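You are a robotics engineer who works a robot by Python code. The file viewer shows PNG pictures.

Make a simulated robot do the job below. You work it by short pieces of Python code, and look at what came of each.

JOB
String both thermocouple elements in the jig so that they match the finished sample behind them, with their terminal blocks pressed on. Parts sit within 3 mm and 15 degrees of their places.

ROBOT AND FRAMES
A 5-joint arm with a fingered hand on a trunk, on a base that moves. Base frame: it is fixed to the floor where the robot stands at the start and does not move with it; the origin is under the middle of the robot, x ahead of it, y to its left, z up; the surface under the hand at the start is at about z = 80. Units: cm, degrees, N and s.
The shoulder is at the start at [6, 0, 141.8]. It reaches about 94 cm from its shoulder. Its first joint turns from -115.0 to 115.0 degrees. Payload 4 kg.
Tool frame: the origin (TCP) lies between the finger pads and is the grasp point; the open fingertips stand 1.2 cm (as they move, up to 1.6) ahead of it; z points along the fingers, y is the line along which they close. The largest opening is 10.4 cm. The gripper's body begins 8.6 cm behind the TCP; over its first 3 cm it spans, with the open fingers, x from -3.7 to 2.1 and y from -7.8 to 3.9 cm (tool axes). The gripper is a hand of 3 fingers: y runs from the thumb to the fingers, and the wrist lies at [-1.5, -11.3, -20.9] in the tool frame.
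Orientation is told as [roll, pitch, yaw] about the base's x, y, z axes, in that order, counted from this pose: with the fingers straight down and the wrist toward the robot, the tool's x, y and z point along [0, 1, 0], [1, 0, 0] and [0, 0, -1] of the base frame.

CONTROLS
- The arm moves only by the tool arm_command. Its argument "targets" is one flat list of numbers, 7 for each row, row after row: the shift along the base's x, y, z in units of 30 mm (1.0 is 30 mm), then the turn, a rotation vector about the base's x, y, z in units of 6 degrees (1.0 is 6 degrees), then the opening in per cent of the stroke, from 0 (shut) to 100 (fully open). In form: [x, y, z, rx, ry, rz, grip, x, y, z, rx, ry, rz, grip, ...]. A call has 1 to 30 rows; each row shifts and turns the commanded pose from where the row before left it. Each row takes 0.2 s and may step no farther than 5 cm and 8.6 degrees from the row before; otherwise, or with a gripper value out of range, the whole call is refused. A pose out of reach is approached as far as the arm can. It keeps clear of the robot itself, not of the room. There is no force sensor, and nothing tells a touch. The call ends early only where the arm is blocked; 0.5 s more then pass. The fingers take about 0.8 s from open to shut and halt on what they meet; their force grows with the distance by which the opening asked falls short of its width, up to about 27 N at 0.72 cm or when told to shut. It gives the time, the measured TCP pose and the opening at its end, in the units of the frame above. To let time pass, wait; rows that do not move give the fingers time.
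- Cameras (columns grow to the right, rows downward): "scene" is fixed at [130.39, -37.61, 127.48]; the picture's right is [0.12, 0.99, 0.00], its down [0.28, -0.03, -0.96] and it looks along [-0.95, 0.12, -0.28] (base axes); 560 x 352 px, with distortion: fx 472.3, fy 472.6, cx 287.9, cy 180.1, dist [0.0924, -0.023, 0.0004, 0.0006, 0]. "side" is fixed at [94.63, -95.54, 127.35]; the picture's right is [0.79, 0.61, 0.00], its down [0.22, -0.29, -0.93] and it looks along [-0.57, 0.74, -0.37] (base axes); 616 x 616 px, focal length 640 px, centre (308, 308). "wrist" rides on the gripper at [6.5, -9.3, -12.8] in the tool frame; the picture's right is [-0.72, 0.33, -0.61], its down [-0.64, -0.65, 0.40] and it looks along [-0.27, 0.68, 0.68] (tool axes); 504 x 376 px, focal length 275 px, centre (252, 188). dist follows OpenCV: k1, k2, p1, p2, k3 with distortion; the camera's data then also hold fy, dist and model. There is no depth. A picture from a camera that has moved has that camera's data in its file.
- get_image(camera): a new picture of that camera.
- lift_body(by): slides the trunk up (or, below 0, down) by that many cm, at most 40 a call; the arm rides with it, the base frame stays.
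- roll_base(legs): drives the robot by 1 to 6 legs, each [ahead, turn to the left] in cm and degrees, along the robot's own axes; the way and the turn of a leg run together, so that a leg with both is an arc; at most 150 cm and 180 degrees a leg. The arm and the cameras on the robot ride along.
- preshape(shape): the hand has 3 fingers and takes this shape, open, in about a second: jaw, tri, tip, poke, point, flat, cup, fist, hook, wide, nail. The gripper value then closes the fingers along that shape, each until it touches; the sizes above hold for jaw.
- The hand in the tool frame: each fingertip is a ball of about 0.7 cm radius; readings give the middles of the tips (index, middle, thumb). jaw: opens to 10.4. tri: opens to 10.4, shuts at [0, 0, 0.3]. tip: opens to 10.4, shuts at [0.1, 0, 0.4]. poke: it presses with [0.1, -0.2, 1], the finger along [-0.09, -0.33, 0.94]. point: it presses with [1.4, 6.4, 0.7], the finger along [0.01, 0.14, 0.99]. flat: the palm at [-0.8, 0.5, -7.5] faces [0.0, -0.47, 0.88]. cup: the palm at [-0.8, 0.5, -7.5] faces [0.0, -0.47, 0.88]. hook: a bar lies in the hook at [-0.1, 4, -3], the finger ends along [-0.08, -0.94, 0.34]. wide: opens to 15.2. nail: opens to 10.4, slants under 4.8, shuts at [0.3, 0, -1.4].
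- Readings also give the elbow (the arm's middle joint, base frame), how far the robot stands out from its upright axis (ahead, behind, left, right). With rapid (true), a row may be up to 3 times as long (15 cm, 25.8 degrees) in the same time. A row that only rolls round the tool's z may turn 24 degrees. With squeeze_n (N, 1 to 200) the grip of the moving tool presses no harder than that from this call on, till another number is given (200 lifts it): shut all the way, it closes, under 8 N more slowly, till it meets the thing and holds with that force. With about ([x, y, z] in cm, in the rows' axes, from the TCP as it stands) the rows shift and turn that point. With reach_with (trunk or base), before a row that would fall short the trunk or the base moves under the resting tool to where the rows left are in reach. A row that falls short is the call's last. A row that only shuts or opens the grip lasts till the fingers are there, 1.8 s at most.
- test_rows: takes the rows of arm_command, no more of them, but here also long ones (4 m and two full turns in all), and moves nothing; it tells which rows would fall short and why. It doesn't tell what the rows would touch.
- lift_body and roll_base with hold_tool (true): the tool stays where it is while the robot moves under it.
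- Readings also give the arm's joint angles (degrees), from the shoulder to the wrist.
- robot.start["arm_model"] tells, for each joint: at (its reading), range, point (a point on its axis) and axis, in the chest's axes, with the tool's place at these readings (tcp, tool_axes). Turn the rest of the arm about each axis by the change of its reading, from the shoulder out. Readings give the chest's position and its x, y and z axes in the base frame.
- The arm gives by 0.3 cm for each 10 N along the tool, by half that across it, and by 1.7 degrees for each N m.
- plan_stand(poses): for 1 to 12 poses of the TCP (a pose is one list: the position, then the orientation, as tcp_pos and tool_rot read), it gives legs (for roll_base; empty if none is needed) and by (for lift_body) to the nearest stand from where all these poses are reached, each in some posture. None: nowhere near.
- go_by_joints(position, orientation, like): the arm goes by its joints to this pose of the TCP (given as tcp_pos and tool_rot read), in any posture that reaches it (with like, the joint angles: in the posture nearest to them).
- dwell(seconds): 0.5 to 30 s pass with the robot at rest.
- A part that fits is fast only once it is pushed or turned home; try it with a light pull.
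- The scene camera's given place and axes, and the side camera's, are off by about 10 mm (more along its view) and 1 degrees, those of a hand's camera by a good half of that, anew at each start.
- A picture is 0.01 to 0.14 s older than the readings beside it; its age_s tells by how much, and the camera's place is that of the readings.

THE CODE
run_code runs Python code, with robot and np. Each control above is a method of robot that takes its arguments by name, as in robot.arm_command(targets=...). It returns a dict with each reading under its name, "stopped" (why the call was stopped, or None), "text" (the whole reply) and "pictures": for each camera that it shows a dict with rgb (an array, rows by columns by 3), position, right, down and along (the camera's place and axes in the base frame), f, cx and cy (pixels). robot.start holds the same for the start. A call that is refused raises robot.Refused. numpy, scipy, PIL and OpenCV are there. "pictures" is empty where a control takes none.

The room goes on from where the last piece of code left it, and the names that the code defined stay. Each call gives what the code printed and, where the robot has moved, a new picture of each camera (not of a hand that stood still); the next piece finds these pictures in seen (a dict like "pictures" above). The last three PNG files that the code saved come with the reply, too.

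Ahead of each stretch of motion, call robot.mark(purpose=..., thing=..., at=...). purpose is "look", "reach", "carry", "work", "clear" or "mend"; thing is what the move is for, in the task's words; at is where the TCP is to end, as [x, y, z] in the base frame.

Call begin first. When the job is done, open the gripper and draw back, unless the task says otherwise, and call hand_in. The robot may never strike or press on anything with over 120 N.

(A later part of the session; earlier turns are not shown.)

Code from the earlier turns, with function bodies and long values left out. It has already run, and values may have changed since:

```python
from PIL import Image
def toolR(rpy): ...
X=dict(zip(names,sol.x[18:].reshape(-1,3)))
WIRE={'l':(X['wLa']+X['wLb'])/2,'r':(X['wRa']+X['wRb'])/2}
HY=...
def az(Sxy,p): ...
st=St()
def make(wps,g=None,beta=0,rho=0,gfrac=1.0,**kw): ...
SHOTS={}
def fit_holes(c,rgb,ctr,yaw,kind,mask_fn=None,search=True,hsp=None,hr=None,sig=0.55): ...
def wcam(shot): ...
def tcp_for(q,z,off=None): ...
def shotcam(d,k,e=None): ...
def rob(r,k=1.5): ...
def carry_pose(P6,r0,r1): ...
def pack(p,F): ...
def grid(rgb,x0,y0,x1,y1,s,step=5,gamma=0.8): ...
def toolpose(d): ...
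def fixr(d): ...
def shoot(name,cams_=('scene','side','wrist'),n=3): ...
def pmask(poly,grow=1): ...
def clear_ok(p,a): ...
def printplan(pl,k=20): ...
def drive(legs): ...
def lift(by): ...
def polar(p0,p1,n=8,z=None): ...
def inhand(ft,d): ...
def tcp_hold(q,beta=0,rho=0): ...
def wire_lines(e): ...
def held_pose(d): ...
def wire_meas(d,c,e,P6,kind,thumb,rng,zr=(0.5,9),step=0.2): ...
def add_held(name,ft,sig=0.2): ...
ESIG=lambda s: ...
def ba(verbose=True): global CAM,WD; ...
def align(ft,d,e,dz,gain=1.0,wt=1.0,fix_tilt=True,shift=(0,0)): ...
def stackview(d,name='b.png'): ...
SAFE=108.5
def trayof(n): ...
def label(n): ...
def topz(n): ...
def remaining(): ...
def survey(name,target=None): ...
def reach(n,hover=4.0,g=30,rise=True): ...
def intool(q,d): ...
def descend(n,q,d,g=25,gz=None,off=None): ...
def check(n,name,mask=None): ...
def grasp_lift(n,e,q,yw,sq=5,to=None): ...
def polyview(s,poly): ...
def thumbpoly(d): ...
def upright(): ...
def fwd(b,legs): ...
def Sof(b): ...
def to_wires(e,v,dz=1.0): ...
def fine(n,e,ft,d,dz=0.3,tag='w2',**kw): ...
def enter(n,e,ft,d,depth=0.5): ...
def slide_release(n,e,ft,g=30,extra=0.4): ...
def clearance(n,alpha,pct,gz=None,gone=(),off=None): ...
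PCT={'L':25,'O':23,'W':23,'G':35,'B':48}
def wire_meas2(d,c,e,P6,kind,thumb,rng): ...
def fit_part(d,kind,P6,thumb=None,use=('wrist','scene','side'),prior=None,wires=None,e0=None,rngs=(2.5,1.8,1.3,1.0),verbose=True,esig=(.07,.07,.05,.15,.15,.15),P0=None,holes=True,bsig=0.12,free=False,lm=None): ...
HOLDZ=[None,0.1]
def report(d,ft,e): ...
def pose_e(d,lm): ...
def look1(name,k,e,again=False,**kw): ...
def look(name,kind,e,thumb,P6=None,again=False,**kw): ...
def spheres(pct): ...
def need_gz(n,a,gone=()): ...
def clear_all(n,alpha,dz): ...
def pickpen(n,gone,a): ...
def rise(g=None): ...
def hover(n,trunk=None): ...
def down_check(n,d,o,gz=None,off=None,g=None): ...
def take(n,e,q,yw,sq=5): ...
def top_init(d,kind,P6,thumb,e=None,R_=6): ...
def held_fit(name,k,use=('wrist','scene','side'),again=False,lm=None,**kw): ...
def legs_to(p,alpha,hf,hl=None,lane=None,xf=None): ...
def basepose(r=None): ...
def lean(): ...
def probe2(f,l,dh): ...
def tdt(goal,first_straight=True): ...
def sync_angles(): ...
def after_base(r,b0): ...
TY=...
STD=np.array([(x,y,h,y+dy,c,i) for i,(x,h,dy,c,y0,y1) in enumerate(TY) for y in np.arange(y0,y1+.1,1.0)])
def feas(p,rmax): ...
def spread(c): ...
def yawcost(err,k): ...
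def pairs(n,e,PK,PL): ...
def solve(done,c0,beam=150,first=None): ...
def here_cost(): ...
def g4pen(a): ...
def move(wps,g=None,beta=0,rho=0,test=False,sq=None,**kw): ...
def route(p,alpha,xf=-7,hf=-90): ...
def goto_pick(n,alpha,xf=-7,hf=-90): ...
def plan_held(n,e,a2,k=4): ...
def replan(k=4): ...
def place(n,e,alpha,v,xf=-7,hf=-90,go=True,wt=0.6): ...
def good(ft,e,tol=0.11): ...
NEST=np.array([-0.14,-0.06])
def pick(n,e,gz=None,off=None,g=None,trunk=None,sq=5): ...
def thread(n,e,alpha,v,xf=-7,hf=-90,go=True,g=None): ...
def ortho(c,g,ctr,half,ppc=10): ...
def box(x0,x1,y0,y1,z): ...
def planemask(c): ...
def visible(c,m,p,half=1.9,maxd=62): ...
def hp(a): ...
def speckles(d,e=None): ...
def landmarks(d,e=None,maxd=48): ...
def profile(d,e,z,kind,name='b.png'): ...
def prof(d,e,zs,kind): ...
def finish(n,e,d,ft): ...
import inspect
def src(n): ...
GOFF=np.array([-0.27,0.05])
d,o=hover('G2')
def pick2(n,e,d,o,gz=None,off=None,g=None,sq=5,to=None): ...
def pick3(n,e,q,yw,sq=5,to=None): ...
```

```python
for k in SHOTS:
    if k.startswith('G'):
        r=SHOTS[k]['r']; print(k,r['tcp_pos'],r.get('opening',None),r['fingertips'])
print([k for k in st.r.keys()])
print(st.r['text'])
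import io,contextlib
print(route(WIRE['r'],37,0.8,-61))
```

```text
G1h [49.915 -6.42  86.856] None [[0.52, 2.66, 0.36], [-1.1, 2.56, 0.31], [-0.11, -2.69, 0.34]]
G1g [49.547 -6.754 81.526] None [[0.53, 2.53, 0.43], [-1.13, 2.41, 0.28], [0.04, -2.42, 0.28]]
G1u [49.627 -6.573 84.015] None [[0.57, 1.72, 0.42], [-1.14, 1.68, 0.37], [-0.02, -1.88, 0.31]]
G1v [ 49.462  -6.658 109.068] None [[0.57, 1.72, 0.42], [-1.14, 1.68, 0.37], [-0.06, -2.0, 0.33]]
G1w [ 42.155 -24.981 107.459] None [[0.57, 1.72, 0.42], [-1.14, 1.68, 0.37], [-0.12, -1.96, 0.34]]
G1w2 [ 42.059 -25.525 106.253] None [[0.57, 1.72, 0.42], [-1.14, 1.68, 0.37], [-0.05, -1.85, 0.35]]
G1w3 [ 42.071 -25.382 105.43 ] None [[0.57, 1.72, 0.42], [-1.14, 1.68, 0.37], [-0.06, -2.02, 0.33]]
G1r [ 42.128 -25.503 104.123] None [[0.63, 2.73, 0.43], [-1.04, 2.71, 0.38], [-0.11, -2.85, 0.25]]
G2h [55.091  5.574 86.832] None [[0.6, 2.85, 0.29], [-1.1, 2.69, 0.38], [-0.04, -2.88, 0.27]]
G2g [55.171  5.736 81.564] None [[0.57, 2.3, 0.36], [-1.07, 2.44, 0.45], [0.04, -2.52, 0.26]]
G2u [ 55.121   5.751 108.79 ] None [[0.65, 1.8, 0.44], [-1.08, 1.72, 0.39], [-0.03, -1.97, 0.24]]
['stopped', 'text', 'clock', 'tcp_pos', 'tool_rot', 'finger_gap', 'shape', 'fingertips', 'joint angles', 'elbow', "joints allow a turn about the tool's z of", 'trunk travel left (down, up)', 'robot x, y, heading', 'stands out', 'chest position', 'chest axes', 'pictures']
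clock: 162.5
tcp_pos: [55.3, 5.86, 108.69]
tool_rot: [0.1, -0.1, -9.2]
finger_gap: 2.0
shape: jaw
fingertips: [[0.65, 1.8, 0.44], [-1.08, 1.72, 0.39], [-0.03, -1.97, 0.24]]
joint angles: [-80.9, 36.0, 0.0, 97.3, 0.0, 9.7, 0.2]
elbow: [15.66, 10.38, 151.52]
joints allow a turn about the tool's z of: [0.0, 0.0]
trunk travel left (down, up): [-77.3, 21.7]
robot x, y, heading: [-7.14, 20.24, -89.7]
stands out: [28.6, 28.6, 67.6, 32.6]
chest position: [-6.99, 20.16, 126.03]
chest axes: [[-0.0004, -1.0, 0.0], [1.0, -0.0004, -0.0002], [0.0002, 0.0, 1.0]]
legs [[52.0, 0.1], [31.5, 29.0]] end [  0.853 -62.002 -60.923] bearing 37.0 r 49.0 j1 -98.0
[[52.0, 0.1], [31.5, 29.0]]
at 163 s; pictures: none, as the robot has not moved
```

```python
pl=thread('G2','r',37,np.zeros(2),xf=0.8,hf=-61)
```

```text
legs [[52.0, 0.1], [31.5, 29.0]] end [  0.853 -62.002 -60.923] bearing 37.0 r 49.0 j1 -98.0
t 167.4 tcp [62.12, -43.99, 108.8] cmd [ 62.12 -43.99 108.8 ] rot [-0.1, -0.1, 20.5] gap 1.99 base [0.96, -62.24, -60.7] chest [0.96, -62.14, 126.07] J [-81.0, 35.9, 0.0, 97.3, 0.0, 9.8, -0.1] 
base [  0.985 -62.228 -60.574] lean [-0.011  0.04 ]
beta,rho [ 0.1   -0.048] rest [0.066 0.025 0.05 ]
t 169.4 tcp [41.81, -36.38, 107.2] cmd [ 41.827 -36.306 107.083] rot [0.0, 0.1, 37.4] gap 2.09 base [0.96, -62.23, -60.7] chest [1.01, -62.16, 126.0] J [-98.0, 21.2, 0.0, 127.2, 0.0, -5.5, 0.2] 
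bearing (np.float64(37.56767047260846), np.float64(49.01663461595119))
P6 [ 41.819 -36.574 105.806   1.499   0.772  83.573] sd [0.031 0.013 0.03  0.61  0.533 1.481] e [ 0.042 -0.045  0.022  0.008 -0.017  0.014] n [111, 9, 22] 228 ['O1', 'W1', 'L3', 3] {('wrist', 'side'): 0.29, ('scene', 'side'): -0.18, ('side', 'bot'): -0.23}
offset [-0.139 -0.015  1.113] tilt [1.499 0.772] yaw err -5.1 hold [-0.21  -0.049  1.256] was [-0.28  -0.051  1.29 ]
cmd [ 41.935 -36.262 106.263] beta,rho [-0.119 -3.009] expect [ 41.958 -36.559 104.993  -0.019  -0.205  86.164]
t 170.2 tcp [41.88, -36.26, 106.16] cmd [ 41.935 -36.262 106.263] rot [-1.8, 0.3, 40.0] gap 2.09 base [0.96, -62.23, -60.7] chest [1.01, -62.16, 126.0] J [-98.2, 22.7, 0.0, 126.6, 0.0, -6.1, -2.9] 
P6 [ 41.981 -36.542 105.016  -1.1     0.061  85.62 ] sd [0.035 0.012 0.03  0.596 0.542 1.495] e [-0.019  0.057  0.016 -0.046 -0.048  0.043] n [115, 9, 21] 222 ['O1', 'W1', 'L3', 4] {('side', 'bot'): -0.18}
offset [0.022 0.017 0.323] tilt [-1.1    0.061] yaw err -3.1 hold [-0.23  -0.065  1.261] was [-0.21  -0.049  1.256]
cmd [ 41.913 -36.279 106.11 ] beta,rho [-0.119 -3.009] expect [ 41.958 -36.559 104.863  -1.1     0.061  85.621]
t 171.6 tcp [41.92, -36.32, 105.42] cmd [ 41.913 -36.279 105.44 ] rot [-1.7, 0.3, 40.1] gap 2.07 base [0.96, -62.23, -60.7] chest [1.0, -62.15, 126.0] J [-98.3, 23.8, 0.0, 126.7, 0.0, -7.3, -2.9] 
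P6 [ 41.881 -36.564 104.257   0.03    0.832  85.053] sd [0.034 0.012 0.03  0.577 0.519 1.511] e [-0.003  0.01   0.037 -0.051 -0.199  0.027] n [115, 10, 21] 203 ['O1', 'L3', 5] {('wrist', 'side'): 0.2, ('side', 'bot'): -0.2}
offset [-0.077 -0.005 -0.437] tilt [0.03  0.832] yaw err -3.6 hold [-0.212 -0.09   1.24 ] was [-0.23  -0.065  1.261]
ENTERED
t 172.4 tcp [41.87, -36.3, 104.15] cmd [ 41.959 -36.276 104.076] rot [-1.7, 0.3, 40.1] gap 2.07 base [0.96, -62.23, -60.7] chest [1.0, -62.16, 126.0] J [-98.3, 25.9, 0.0, 126.7, 0.0, -9.3, -2.9] 
t 173.7 tcp [41.9, -36.32, 104.12] cmd [ 41.959 -36.276 104.076] rot [-1.7, 0.3, 40.1] gap 3.81 base [0.96, -62.23, -60.7] chest [1.01, -62.16, 126.0] J [-98.2, 25.9, 0.0, 126.6, 0.0, -9.3, -2.9] 
[[0.55, 2.59, 0.43], [-1.09, 2.76, 0.44], [0.07, -2.8, 0.35]]
{'l': 94.95000000000002, 'r': 89.25}
95.9
O4 r [0.8, -62.0, -61.0, 23.0] [-2.0, 29.0, 0.0, -61.0, 3.0]
L2 l [-2.0, 29.0, 0.0, -28.0] [0.8, -61.0, -61.0, 45.0, -1.0]
W3 r [0.8, -61.0, -61.0, 21.0] [-7.0, -40.0, -90.0, 9.0, 0.0]
O5 r [-7.0, -40.0, -90.0, -2.0] [-7.0, -36.0, -90.0, 5.0, 1.0]
at 174 s; pictures: scene, wrist, side, c.png, a.png, b.png
```

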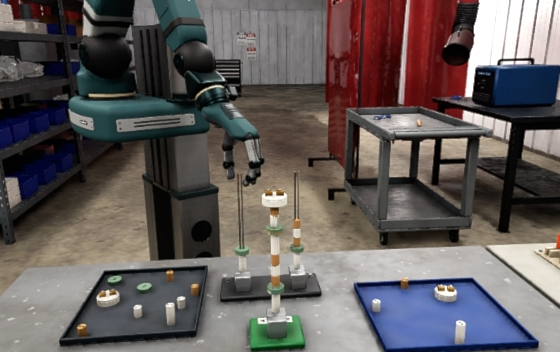

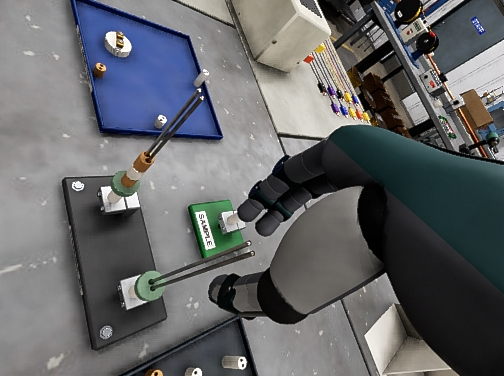

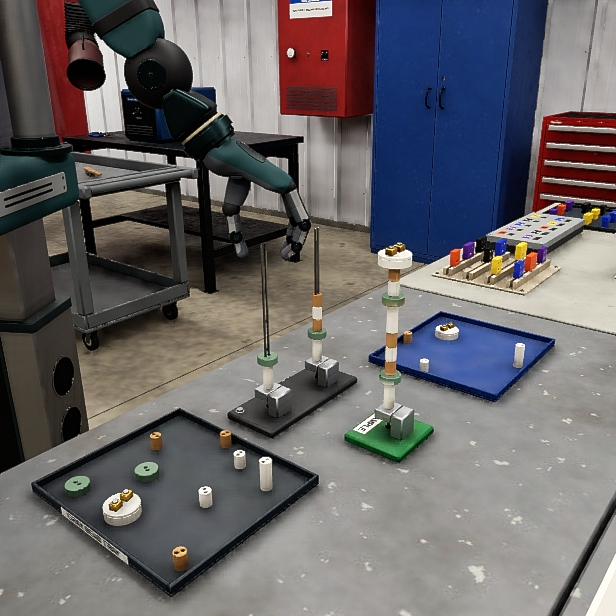

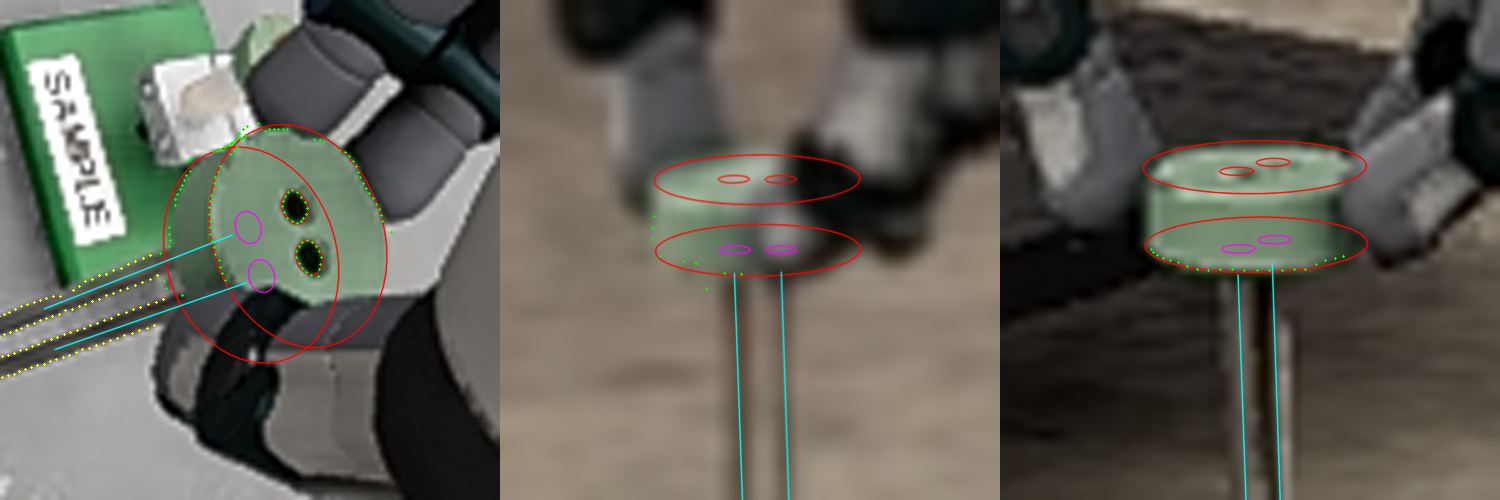

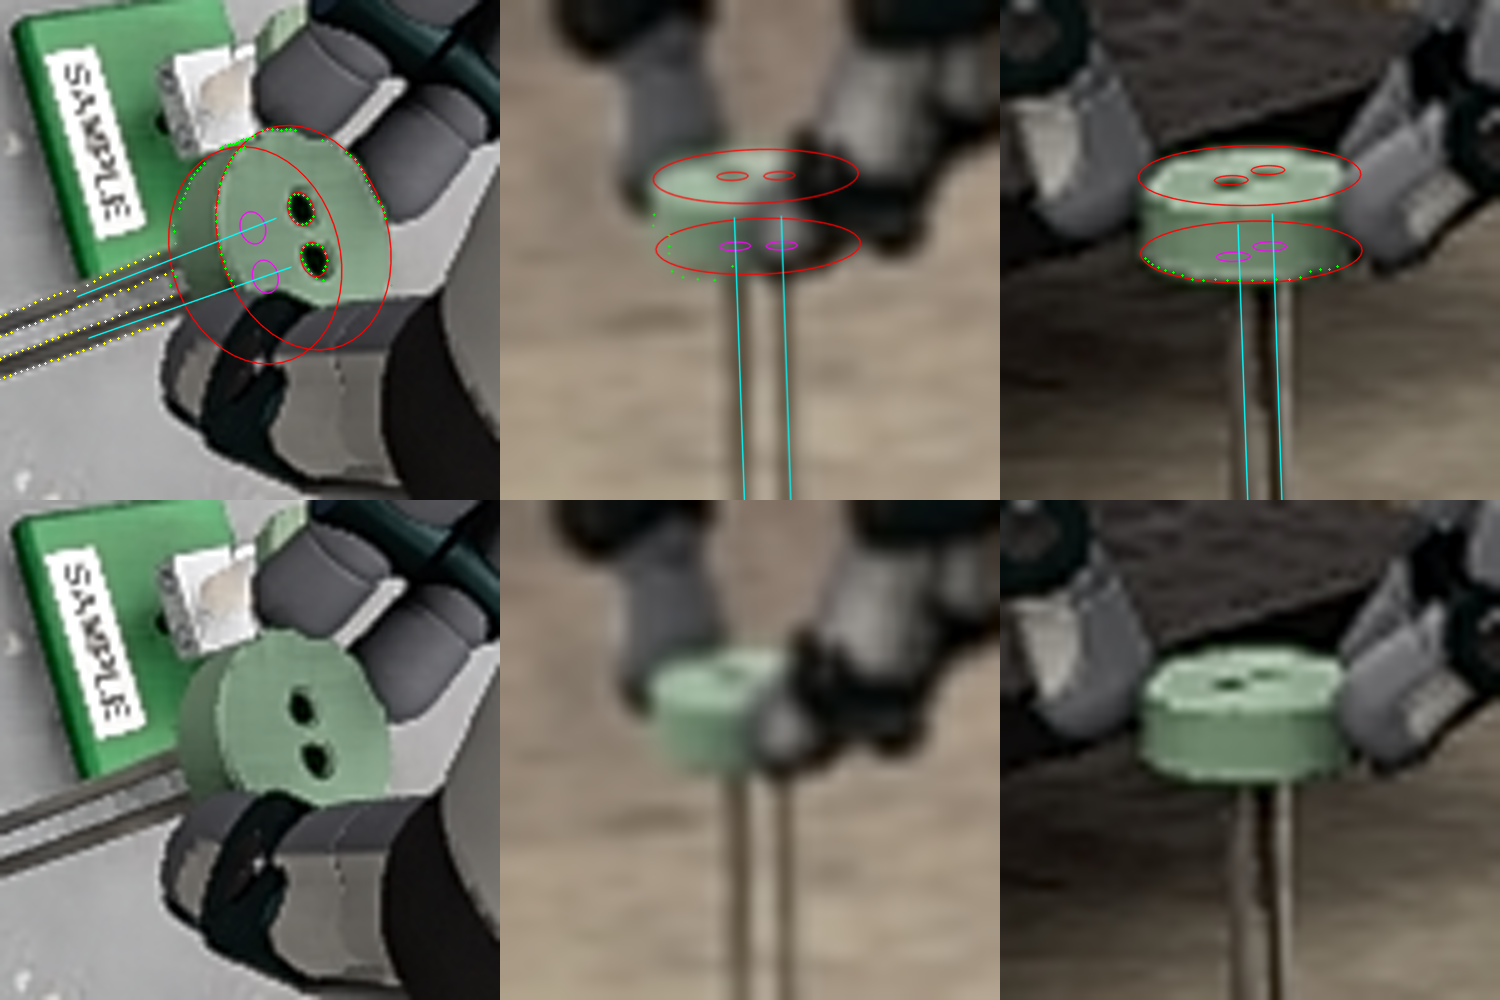

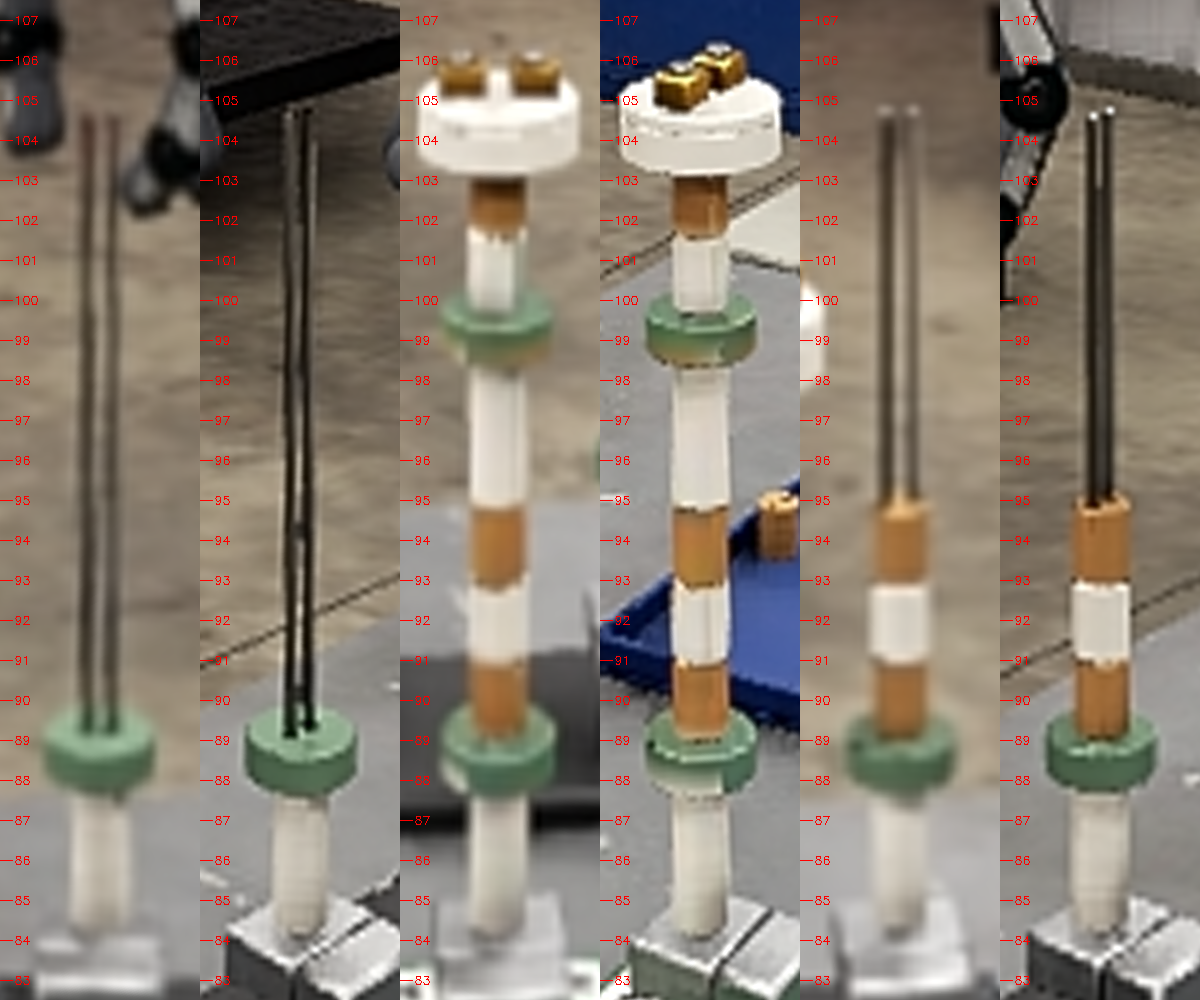

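```python
for n in remaining(): print(n,X[n].round(2),np.round(az(st.S,X[n]),1),round(HY[n],1))
print(clearance('O4',23,21))
def dry(wps,g=None,**kw):
    rows,p,_=make(wps,g,0,0,**kw); return robot.test_rows(targets=[float(v) for v in rows.ravel()])['text']
p=tcp_for(X['O4'],topz('O4')+5.5)
print(dry([np.r_[st.p[:2],109],np.r_[p[:2],109],p],27,step=4.0,blend=3.0))
print(dry([np.r_[st.p[:2],109],np.r_[(p[:2]*2+st.p[:2])/3,108],p],27,step=4.0,blend=3.0))
```

```text
L2 [64.4  -1.73 84.16] [46.4 89.3] 14.5
O1 [45.58 -4.   82.26] [55.5 75.8] 65.6
W1 [ 53.15 -12.19  82.26] [47.1 74. ] 41.7
B1 [49.85  2.63 82.68] [55.7 83.7] 77
L3 [ 52.76 -49.55  84.16] [18.4 52. ] 84
G3 [ 39.83 -56.3   81.37] [14.8 37.6] 163
G4 [ 35.65 -62.88  81.37] [ 5.4 32.1] 2
O4 [ 36.09 -51.69  82.26] [23.6 35.8] 176
O5 [ 42.86 -46.05  82.26] [26.7 44.4] 83
O6 [ 54.22 -63.89  82.26] [ 2.2 50.4] 67.0
W3 [ 47.41 -48.27  82.26] [21.9 47.5] 100
W4 [ 49.28 -55.79  82.26] [12.5 46.8] 143.6
B2 [ 43.15 -62.36  82.69] [ 5.1 39.6] 101
{'rim': 1.52, 'G3': 2.66, 'O5': 3.5}
would fall short: row 6, 7 (row 6: joint 3 at its end (1 is at the shoulder); short by 1.3 cm and 1.0 degrees; the last pose is in reach with the trunk moved by 5.0 cm; with reach_with the robot looks for a place from which the rows are in reach)
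fingertips at the last pose, as now bent (base frame): [[38.2, -50.0, 87.4], [39.0, -51.6, 87.4], [33.5, -52.8, 87.5]]
would fall short: row 11 (row 11: the arm would meet the robot's body; short by 0.9 cm and 0.0 degrees; the last pose is in reach with the trunk moved by 5.0 cm; with reach_with the robot looks for a place from which the rows are in reach)
fingertips at the last pose, as now bent (base frame): [[38.2, -50.0, 87.4], [39.0, -51.6, 87.4], [33.5, -52.8, 87.5]]
at 174 s; pictures: scene, wrist, side
```

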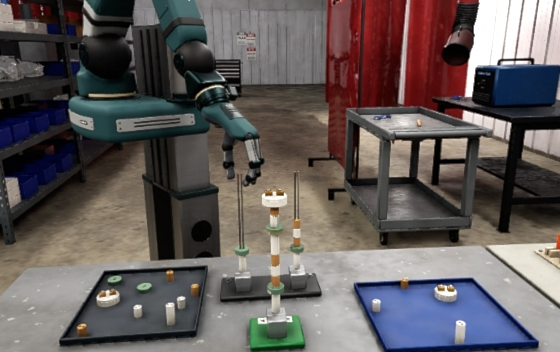

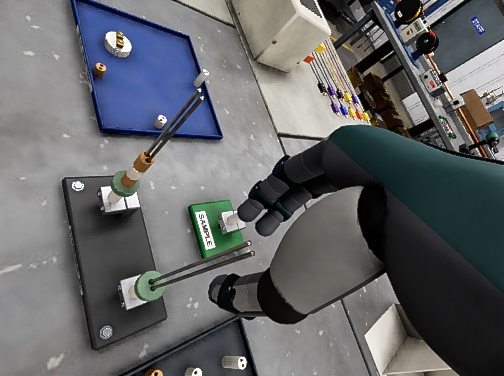

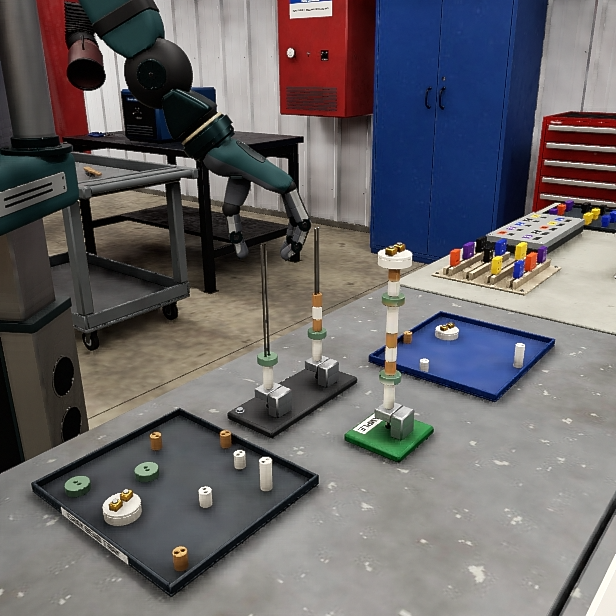

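```python
def ptat(r,a,z): return np.array([st.S[0]+r*np.cos(np.radians(a)),st.S[1]+r*np.sin(np.radians(a)),z])
def okpose(r,a,z):
    t=dry([ptat(48,a,z),ptat(r,a,z)],27,step=4.0,blend=0.1); return t.startswith('every row'),t
a0=23.6
for z in (110,106,102,98,94,90,88,86,84,82):
    lo,hi=28,46
    for i in range(6):
        m=(lo+hi)/2; ok,t=okpose(m,a0,z)
        if ok: hi=m
        else: lo=m; why=t[:90]
    print(z,round(hi,1),why)
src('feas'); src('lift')
```

```text
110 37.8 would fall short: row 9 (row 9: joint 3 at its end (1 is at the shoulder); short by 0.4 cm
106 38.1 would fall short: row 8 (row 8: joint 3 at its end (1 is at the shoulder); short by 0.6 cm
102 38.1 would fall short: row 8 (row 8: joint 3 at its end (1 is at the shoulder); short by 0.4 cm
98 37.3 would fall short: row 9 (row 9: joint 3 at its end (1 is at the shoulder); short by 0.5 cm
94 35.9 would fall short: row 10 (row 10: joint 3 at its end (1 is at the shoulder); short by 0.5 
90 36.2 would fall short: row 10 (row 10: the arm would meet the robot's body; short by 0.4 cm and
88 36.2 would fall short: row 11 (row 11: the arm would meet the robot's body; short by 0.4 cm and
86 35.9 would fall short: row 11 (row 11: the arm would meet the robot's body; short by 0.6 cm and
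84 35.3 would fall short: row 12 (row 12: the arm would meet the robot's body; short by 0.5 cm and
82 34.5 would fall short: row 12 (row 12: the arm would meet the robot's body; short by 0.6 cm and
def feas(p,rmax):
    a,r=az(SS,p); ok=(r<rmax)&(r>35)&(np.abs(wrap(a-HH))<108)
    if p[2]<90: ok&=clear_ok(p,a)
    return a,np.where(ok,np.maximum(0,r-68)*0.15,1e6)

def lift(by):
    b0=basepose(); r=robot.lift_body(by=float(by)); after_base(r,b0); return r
at 174 s; pictures: scene, wrist, side
```

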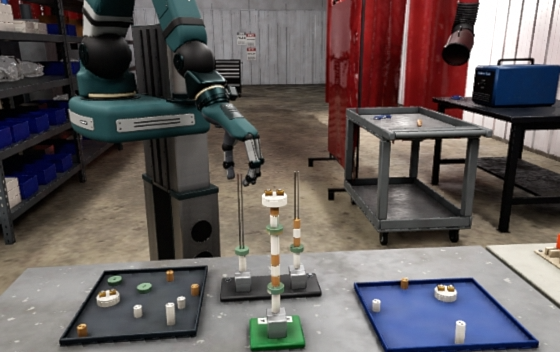

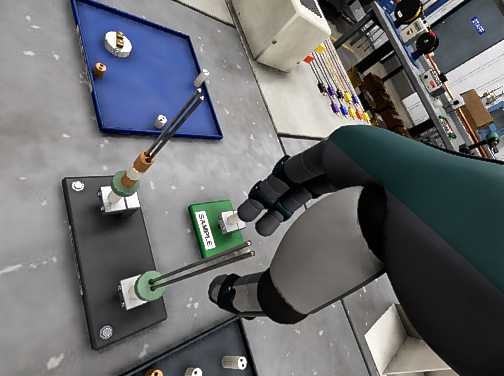

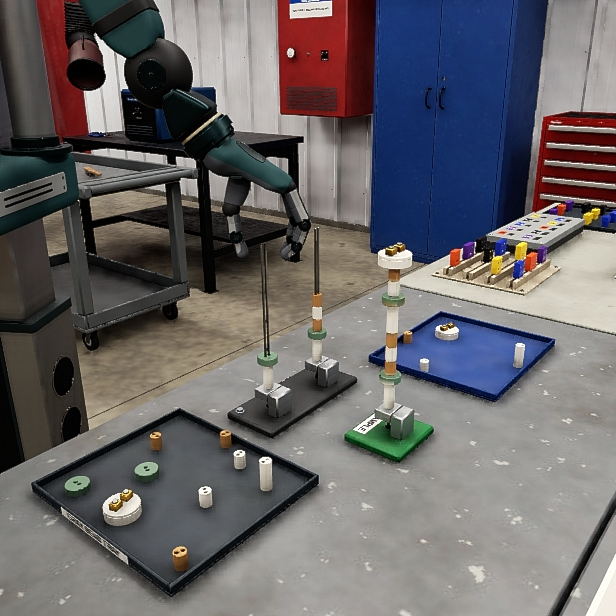

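```python
import re
last=None
for t in st.log:
    m=re.search(r'heading: (\[.*\])',t); c=re.search(r'clock: ([\d.]+)',t); p=re.search(r'tcp_pos: (\[.*\])',t)
    if m:
        b=np.array(eval(m.group(1)))
        if last is None or np.abs(b-last).max()>1: print(c.group(1),b,p.group(1)); last=b
print(STD[:,5].max(), TY)
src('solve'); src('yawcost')
```

```text
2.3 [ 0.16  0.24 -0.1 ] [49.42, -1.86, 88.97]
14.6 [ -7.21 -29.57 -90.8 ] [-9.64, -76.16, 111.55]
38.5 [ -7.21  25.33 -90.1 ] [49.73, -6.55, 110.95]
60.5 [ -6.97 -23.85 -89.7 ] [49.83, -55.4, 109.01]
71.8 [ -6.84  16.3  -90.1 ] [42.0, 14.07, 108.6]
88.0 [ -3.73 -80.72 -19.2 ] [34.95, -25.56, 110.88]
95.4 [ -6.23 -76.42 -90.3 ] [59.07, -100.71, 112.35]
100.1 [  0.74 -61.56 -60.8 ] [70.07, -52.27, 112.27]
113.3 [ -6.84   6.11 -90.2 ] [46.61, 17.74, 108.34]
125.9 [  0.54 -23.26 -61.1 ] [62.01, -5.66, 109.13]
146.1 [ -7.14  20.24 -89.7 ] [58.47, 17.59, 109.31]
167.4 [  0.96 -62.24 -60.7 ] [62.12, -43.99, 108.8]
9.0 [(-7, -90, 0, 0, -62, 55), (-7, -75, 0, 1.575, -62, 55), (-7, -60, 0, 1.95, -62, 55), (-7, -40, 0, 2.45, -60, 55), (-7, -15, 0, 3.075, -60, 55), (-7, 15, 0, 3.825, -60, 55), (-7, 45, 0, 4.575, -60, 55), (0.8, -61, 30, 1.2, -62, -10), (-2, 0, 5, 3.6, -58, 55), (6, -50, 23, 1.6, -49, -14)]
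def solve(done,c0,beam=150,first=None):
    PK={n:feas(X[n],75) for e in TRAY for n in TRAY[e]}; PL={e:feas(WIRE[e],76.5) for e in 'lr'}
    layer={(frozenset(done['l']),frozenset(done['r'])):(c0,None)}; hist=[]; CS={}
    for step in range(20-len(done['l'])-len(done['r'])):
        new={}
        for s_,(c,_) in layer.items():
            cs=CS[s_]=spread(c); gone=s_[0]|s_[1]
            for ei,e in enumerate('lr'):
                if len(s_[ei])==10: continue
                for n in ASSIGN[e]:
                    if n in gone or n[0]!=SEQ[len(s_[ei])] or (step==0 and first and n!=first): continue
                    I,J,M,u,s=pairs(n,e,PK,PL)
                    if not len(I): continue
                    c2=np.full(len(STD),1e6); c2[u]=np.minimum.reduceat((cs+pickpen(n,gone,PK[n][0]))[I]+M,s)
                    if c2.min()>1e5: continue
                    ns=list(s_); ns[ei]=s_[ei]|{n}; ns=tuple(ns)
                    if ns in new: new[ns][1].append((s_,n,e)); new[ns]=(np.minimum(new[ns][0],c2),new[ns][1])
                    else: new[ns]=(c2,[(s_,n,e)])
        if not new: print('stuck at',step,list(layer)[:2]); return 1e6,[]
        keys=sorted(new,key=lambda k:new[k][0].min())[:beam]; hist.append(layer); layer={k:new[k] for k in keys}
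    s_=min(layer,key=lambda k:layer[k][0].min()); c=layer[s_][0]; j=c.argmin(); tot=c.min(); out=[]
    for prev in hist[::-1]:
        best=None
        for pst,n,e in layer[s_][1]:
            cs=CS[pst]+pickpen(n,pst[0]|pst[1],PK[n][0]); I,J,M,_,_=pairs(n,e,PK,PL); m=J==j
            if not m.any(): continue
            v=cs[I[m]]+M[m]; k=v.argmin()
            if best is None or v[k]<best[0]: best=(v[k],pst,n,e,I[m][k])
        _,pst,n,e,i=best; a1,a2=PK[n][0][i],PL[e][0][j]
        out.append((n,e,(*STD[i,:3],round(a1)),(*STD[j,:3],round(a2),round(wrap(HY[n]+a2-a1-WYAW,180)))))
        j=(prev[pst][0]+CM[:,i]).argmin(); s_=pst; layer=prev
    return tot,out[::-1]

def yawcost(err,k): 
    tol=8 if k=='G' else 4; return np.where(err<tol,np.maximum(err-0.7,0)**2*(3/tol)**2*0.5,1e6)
at 174 s; pictures: none, as the robot has not moved
```

```python
def ray2z(c,u,z):
    v=c['R']@np.array([(u[0]-c['cx'])/c['f'],(u[1]-c['cy'])/c['f'],1.]) if 'f' in c else None
    return c['t']+v*(z-c['t'][2])/v[2]
c=wcam(SHOTS['G2u']); print({k:(v if np.size(v)<4 else '..') for k,v in c.items()})
for u in [(178,123),(238,50),(45,0),(110,95)]:
    try: print(u,ray2z(c,u,80))
    except Exception as ex: print(ex)
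ims=[SHOTS[k]['wrist']['rgb'] for k in ('G2u','G1v','G2r')]
Image.fromarray(np.hstack([np.asarray(i).astype(np.uint8) for i in ims])).save('a.png')
```

```text
{'R': '..', 't': array([ 47.23 ,  13.695, 122.081]), 'f': 274.9, 'fy': 274.9, 'cx': 252.0, 'cy': 188.0, 'dist': None}
(178, 123) [89.863 10.718 80.   ]
(238, 50) [130.64    6.868  80.   ]
(45, 0) [95.969 40.584 80.   ]
(110, 95) [85.739 23.005 80.   ]
at 174 s; pictures: a.png
```

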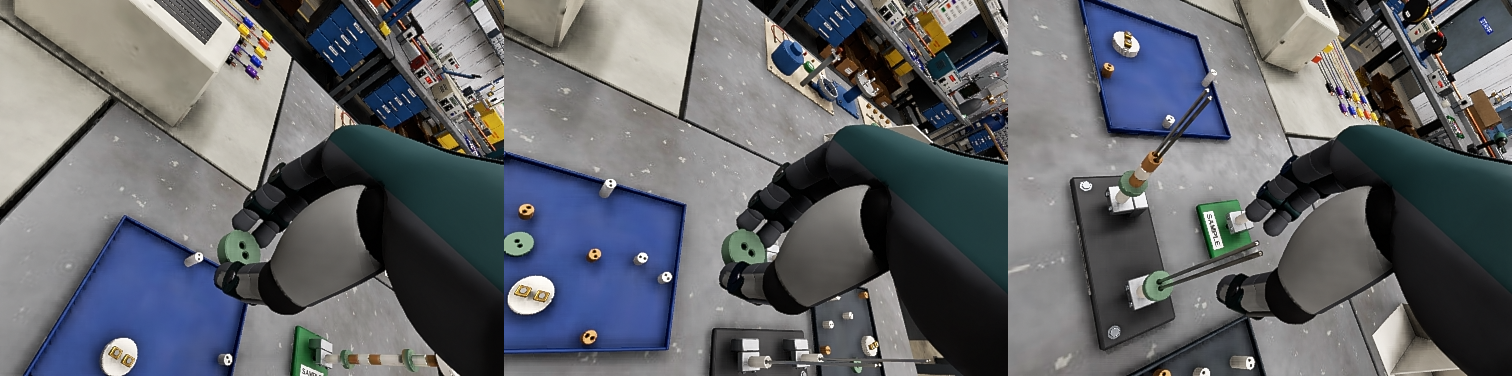

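```python
def hover_near(n,by,hov=5.5,rr=40):
    q=X[n]
    if by:
        robot.mark(purpose='clear',thing='the wires',at=[float(st.p[0]),float(st.p[1]),float(st.p[2]+by)]); lift(by)
    robot.mark(purpose='reach',thing=label(n),at=[float(q[0]),float(q[1]),float(topz(n))])
    a,r=az(st.S,q); p=tcp_for(q,topz(n)+hov); wps=[]
    if st.p[2]<SAFE-0.5: wps.append(np.r_[st.p[:2],SAFE+0.5])
    wps+=[ptat(max(r,rr+1),a,107),ptat(max(r,rr-2),a,95),p]
    move(wps,g=PCT[n[0]]+6,step=4.0,blend=4.0)
    d=shoot(n+'h'); o=survey(n+'h',n); return d,o
d,o=hover_near('O4',5); print(o['O4']); pl=replan()
```

```text
t 174.8 tcp [41.97, -36.34, 109.14] cmd [ 41.97 -36.34 109.14] rot [-1.7, 0.3, 40.1] gap 3.85 base [0.96, -62.23, -60.7] chest [1.03, -62.14, 130.82] J [-98.2, 25.8, 0.0, 126.5, 0.0, -9.1, -2.9] 
base [  0.991 -62.153 -60.561] lean [0.017 0.006]
beta,rho [-0.266 -2.95 ] rest [-0.051 -0.039 -0.044]
t 177.4 tcp [36.11, -51.63, 87.67] cmd [ 36.089 -51.542  87.764] rot [0.0, -0.1, 23.6] gap 2.75 base [0.96, -62.23, -60.7] chest [1.03, -62.14, 130.82] J [-84.3, 62.0, 0.0, 136.0, 0.0, -55.1, 0.0] 
{'O4': ([0.13, -0.07], 175.1, 0.05), 'O5': ([0.23, -0.05], 83.7, 0.07)}
(array([ 36.219, -51.768,  82.264]), np.float64(175.09024458847614), np.float64(0.050064499677370033), np.float64(20.77320286380159))
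94.9
O4 r [0.8, -62.0, -61.0, 23.0] [-2.0, 29.0, 0.0, -61.0, 2.0]
L2 l [-2.0, 29.0, 0.0, -28.0] [0.8, -61.0, -61.0, 45.0, -1.0]
W3 r [0.8, -61.0, -61.0, 21.0] [-7.0, -40.0, -90.0, 9.0, 0.0]
O5 r [-7.0, -40.0, -90.0, -2.0] [-7.0, -35.0, -90.0, 3.0, 0.0]
at 177 s; pictures: scene, wrist, side
```

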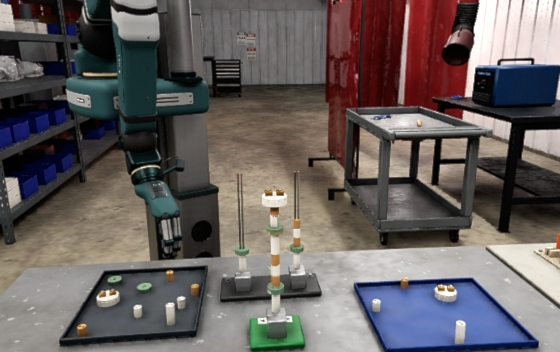

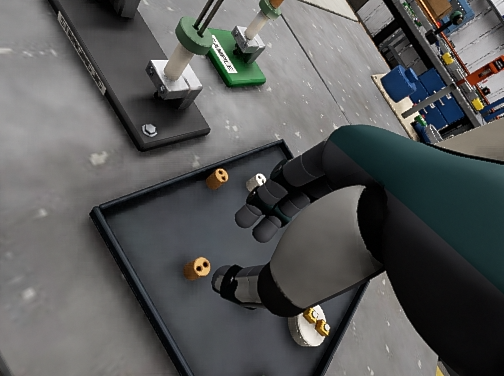

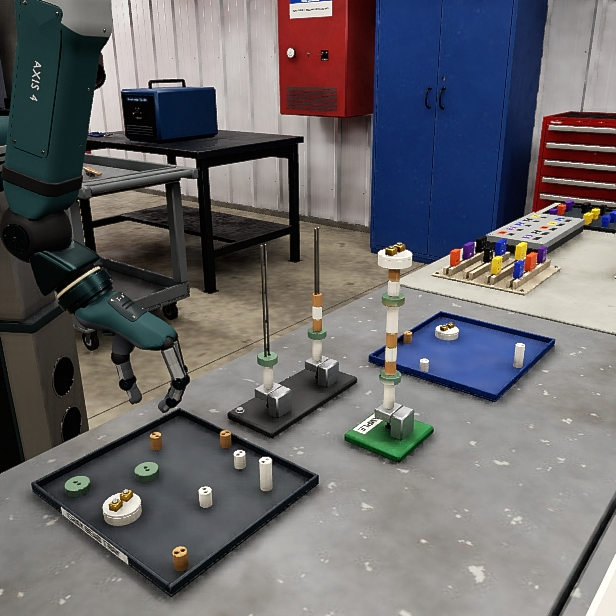

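```python
res=pick2('O4','r',d,o,to=ptat(42,22,0)[:2])
```

```text
clearance {'rim': 1.53, 'G3': 2.68, 'O5': 3.49}
t 179.1 tcp [36.32, -51.53, 81.9] cmd [ 36.269 -51.567  82.07 ] rot [0.0, -0.1, 23.5] gap 2.25 base [0.96, -62.23, -60.7] chest [1.03, -62.14, 130.82] J [-84.1, 72.8, 0.0, 127.8, 0.0, -57.7, -0.1] 
part in tool [-0.094 -0.208 -0.313] yaw 176.2 err 0.09
OFF CENTRE
at 179 s; pictures: scene, wrist, side, b.png
```

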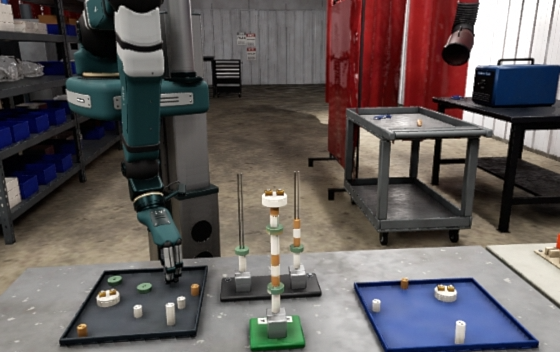

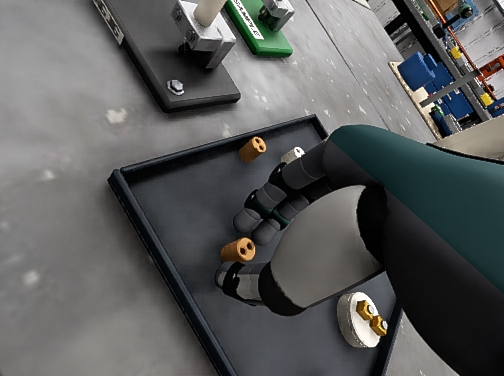

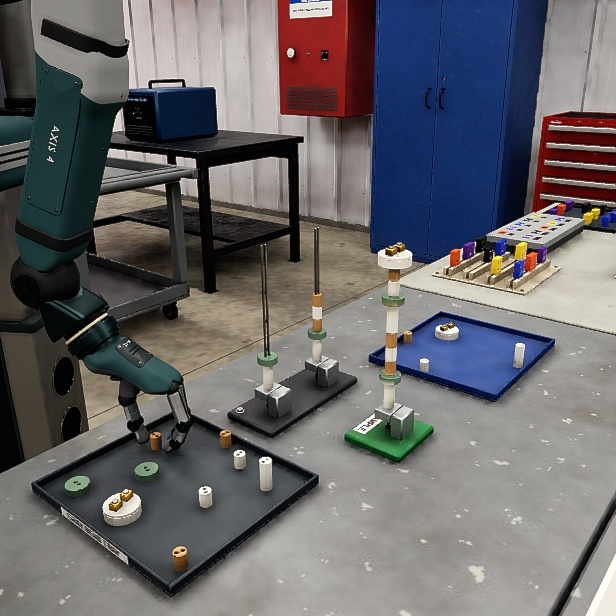

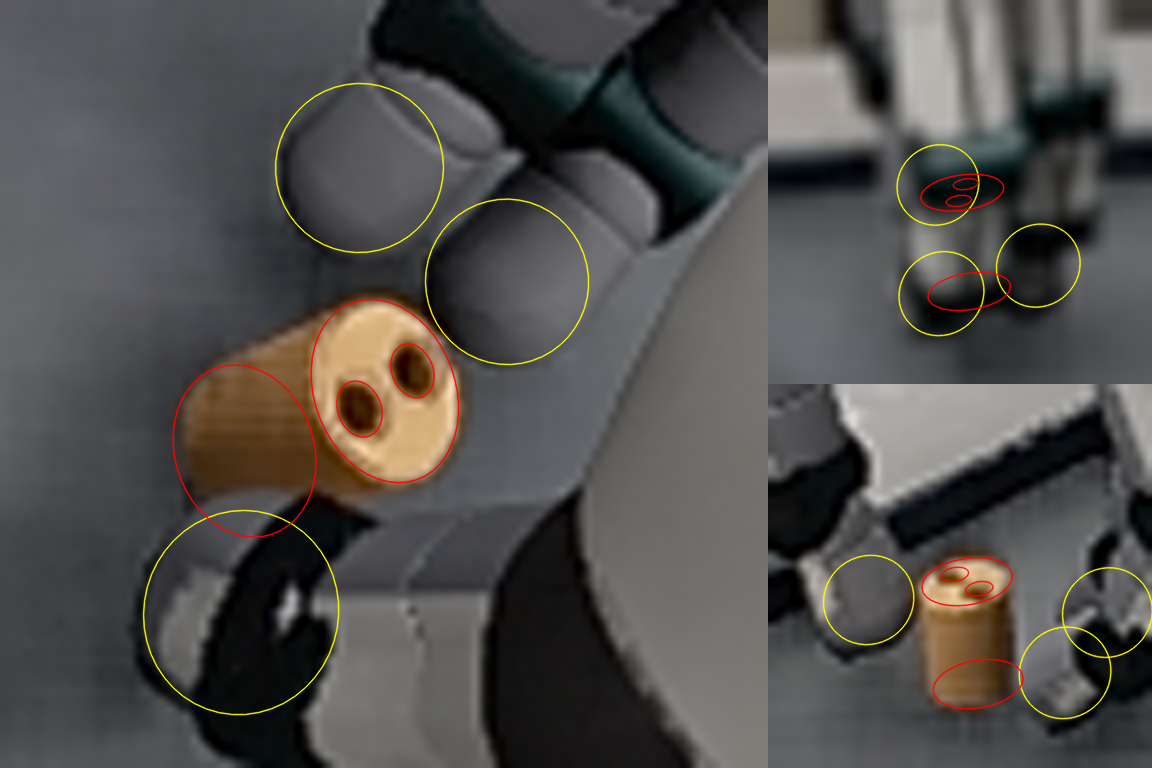

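```python
def recentre(n,off=None,dz=0.0,gain=1.1):
    d,q,yw=st.last; off=NEST if off is None else off; t=intool(q,d); R=toolR(d['r']['tool_rot'])
    dp=R@np.r_[(t[:2]-off)*gain,0]; dp[2]=dz
    move([st.p+dp],step=0.5)
    d=shoot(n+'g'); q,yw,e=fit_holes(wcam(d),d['wrist']['rgb'],np.r_[q[:2],topz(n)],HY[n],n[0],mask_fn=pmask(thumbpoly(d))); t=intool(q,d)
    print('part in tool',t,'yaw',round(yw,1),'err',round(e,2)); st.last=(d,q,yw)
    return np.abs(t[:2]-off).max()<0.14 and e<0.25
if recentre('O4',dz=0.05):
    res=pick3('O4','r',st.last[1],st.last[2],to=ptat(42,22,0)[:2])
```

```text
t 179.5 tcp [36.11, -51.56, 82.04] cmd [ 36.099 -51.586  82.12 ] rot [0.0, -0.1, 23.6] gap 2.09 base [0.96, -62.23, -60.7] chest [1.02, -62.13, 130.82] J [-84.3, 72.7, 0.0, 128.1, 0.0, -57.9, 0.0] 
part in tool [-0.208 -0.069 -0.217] yaw 175.6 err 0.11
hold before closing [-0.209 -0.072  1.683]
t 180.6 tcp [36.1, -51.56, 82.04] cmd [ 36.099 -51.586  82.12 ] rot [0.0, -0.1, 23.6] gap 0.42 base [0.96, -62.23, -60.7] chest [1.02, -62.14, 130.82] J [-84.3, 72.7, 0.0, 128.1, 0.0, -57.9, 0.0] 
[[0.56, 0.96, 0.38], [-1.13, 0.95, 0.42], [0.03, -1.24, 0.26]]
t 183.1 tcp [43.07, -51.64, 109.17] cmd [ 42.921 -51.632 109.183] rot [-0.3, -0.2, 20.2] gap 0.37 base [0.96, -62.23, -60.7] chest [1.04, -62.13, 130.82] J [-80.5, 18.8, 0.0, 140.2, 0.0, -16.1, -0.3] 
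top shift [0.245 0.022 0.   ] dyaw -8 score 1162
P6 [ 43.138 -51.833 107.518  -2.999  -0.735 173.129] sd [0.046 0.033 0.03  0.403 0.903 1.468] e [-0.001 -0.083 -0.071 -0.024 -0.023  0.015] n [85, 8, 20] None ['W1', 'L3', 'G3', 'O5', 'O6', 'W3', 'W4', 0] {}
hold [-0.312  0.11   1.622] tilt [-2.999 -0.735] yaw change in grip 1.1 needed bearing -64.2
upright [0.581 4.183] bearing -60.660460619223684
[(98.9, [-7.0, 28.0, -15.0], -56.7), (100.0, [-7.0, 25.0, 15.0], -56.8), (102.0, [-2.0, 24.0, 0.0], -59.1)]
L2 l [-7.0, 28.0, -15.0, -24.0] [0.8, -62.0, -61.0, 46.0, -4.0]
W3 r [0.8, -62.0, -61.0, 22.0] [-7.0, -40.0, -90.0, 9.0, -1.0]
O5 r [-7.0, -40.0, -90.0, -2.0] [-7.0, -35.0, -90.0, 3.0, 0.0]
L3 r [-7.0, -54.0, -90.0, 8.0] [-7.0, -44.0, -90.0, 14.0, 0.0]
at 183 s; pictures: scene, wrist, side, a.png
```

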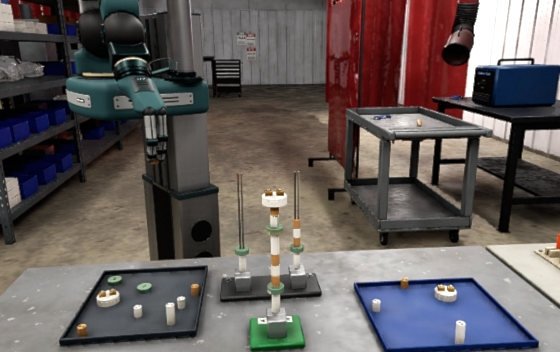

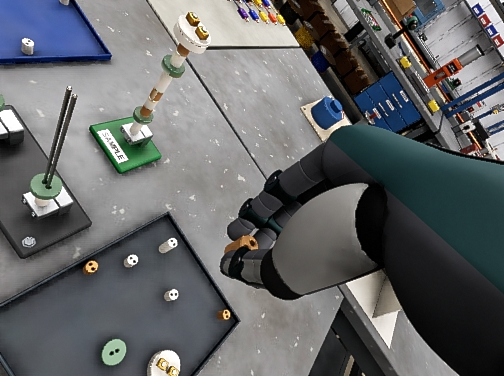

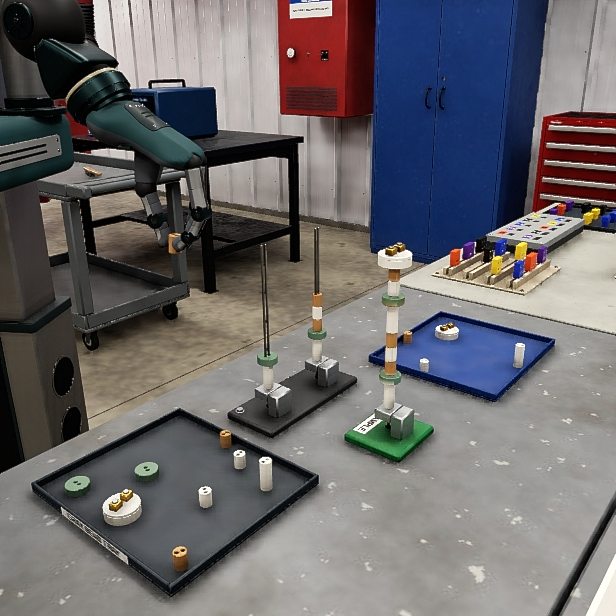

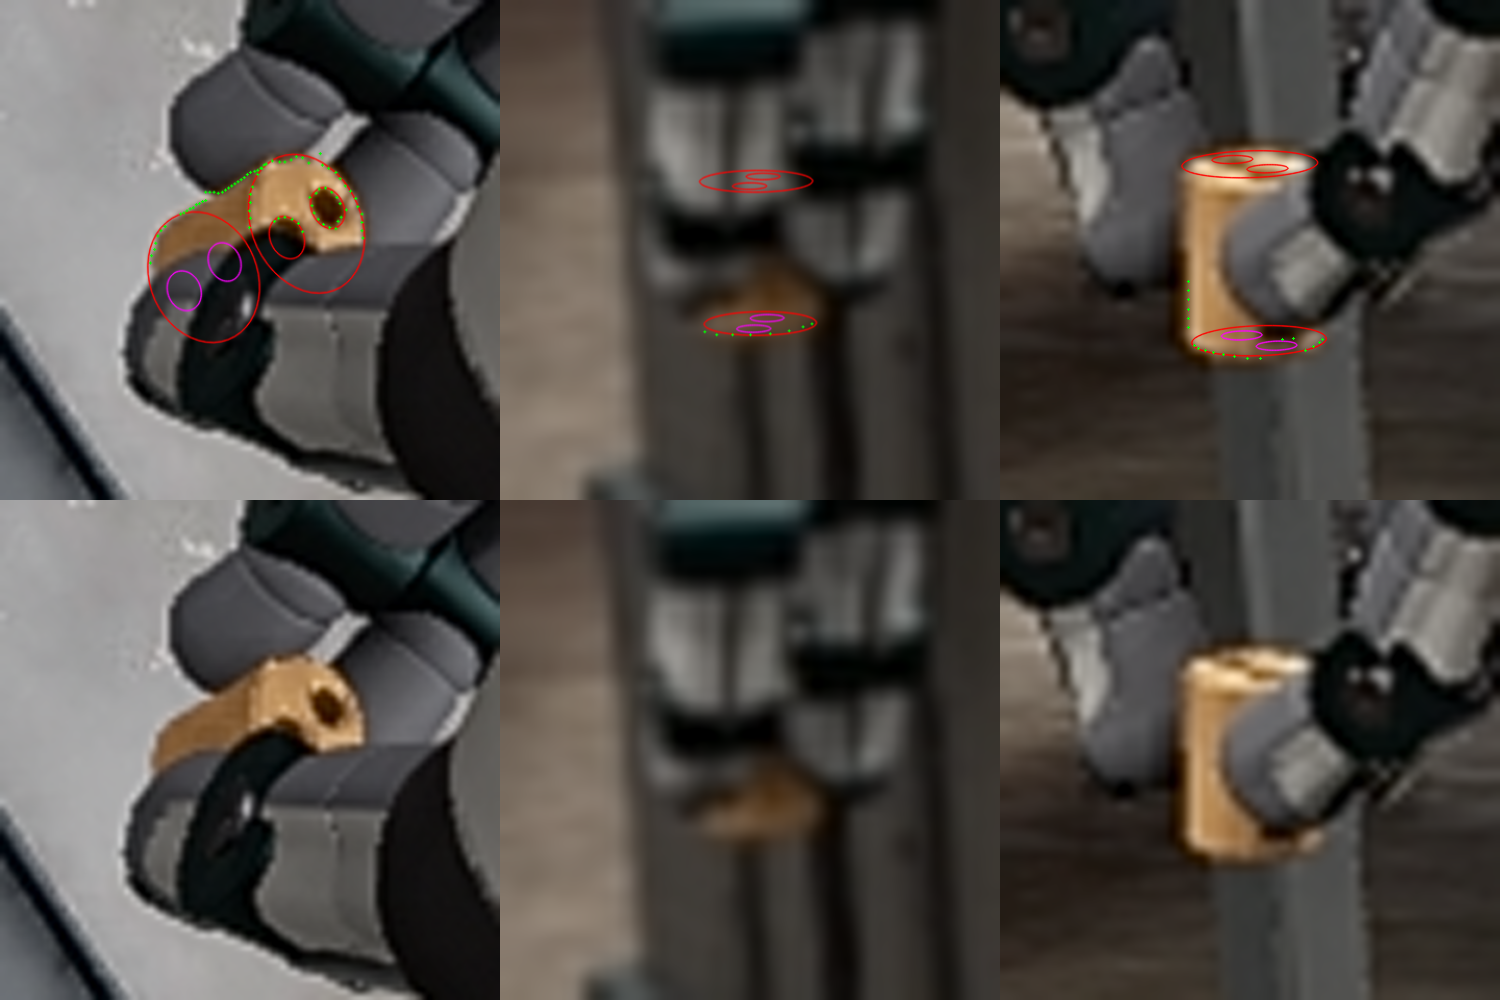

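```python
for z in (108,104,82,84):
    lo,hi=60,85
    for i in range(7):
        m=(lo+hi)/2; t=dry([ptat(55,20,z),ptat(m,20,z)],0,step=4.0,blend=0.1)
        if t.startswith('every'): lo=m
        else: hi=m; why=t[:100]
    print(z,round(lo,1),why)
L=route(WIRE['r'],-60.7,-2,0); print(L)
e_=fwd(basepose(),L); print(az(Sof(e_),X['L2']))
```

```text
108 81.3 would fall short: row 12 (row 12: the arm is stretched; short by 0.5 cm and 0.0 degrees; no clear po
104 81.1 would fall short: row 13 (row 13: the arm is stretched; short by 0.5 cm and 0.0 degrees; no clear po
82 75.4 would fall short: row 15 (row 15: the arm is stretched; short by 0.4 cm and 0.0 degrees; the last po
84 76.2 would fall short: row 15 (row 15: the arm is stretched; short by 0.4 cm and 0.0 degrees; the last po
legs [[-31.8, -29.4], [-64.7, 0.0], [7.9, 90.0]] end [-2.012 27.935  0.039] bearing -60.7 r 74.8 j1 60.7
[[-31.8, -29.4], [-64.7, 0.0], [7.9, 90.0]]
(np.float64(-27.43535883673309), np.float64(67.30529886709813))
at 183 s; pictures: scene, wrist, side
```

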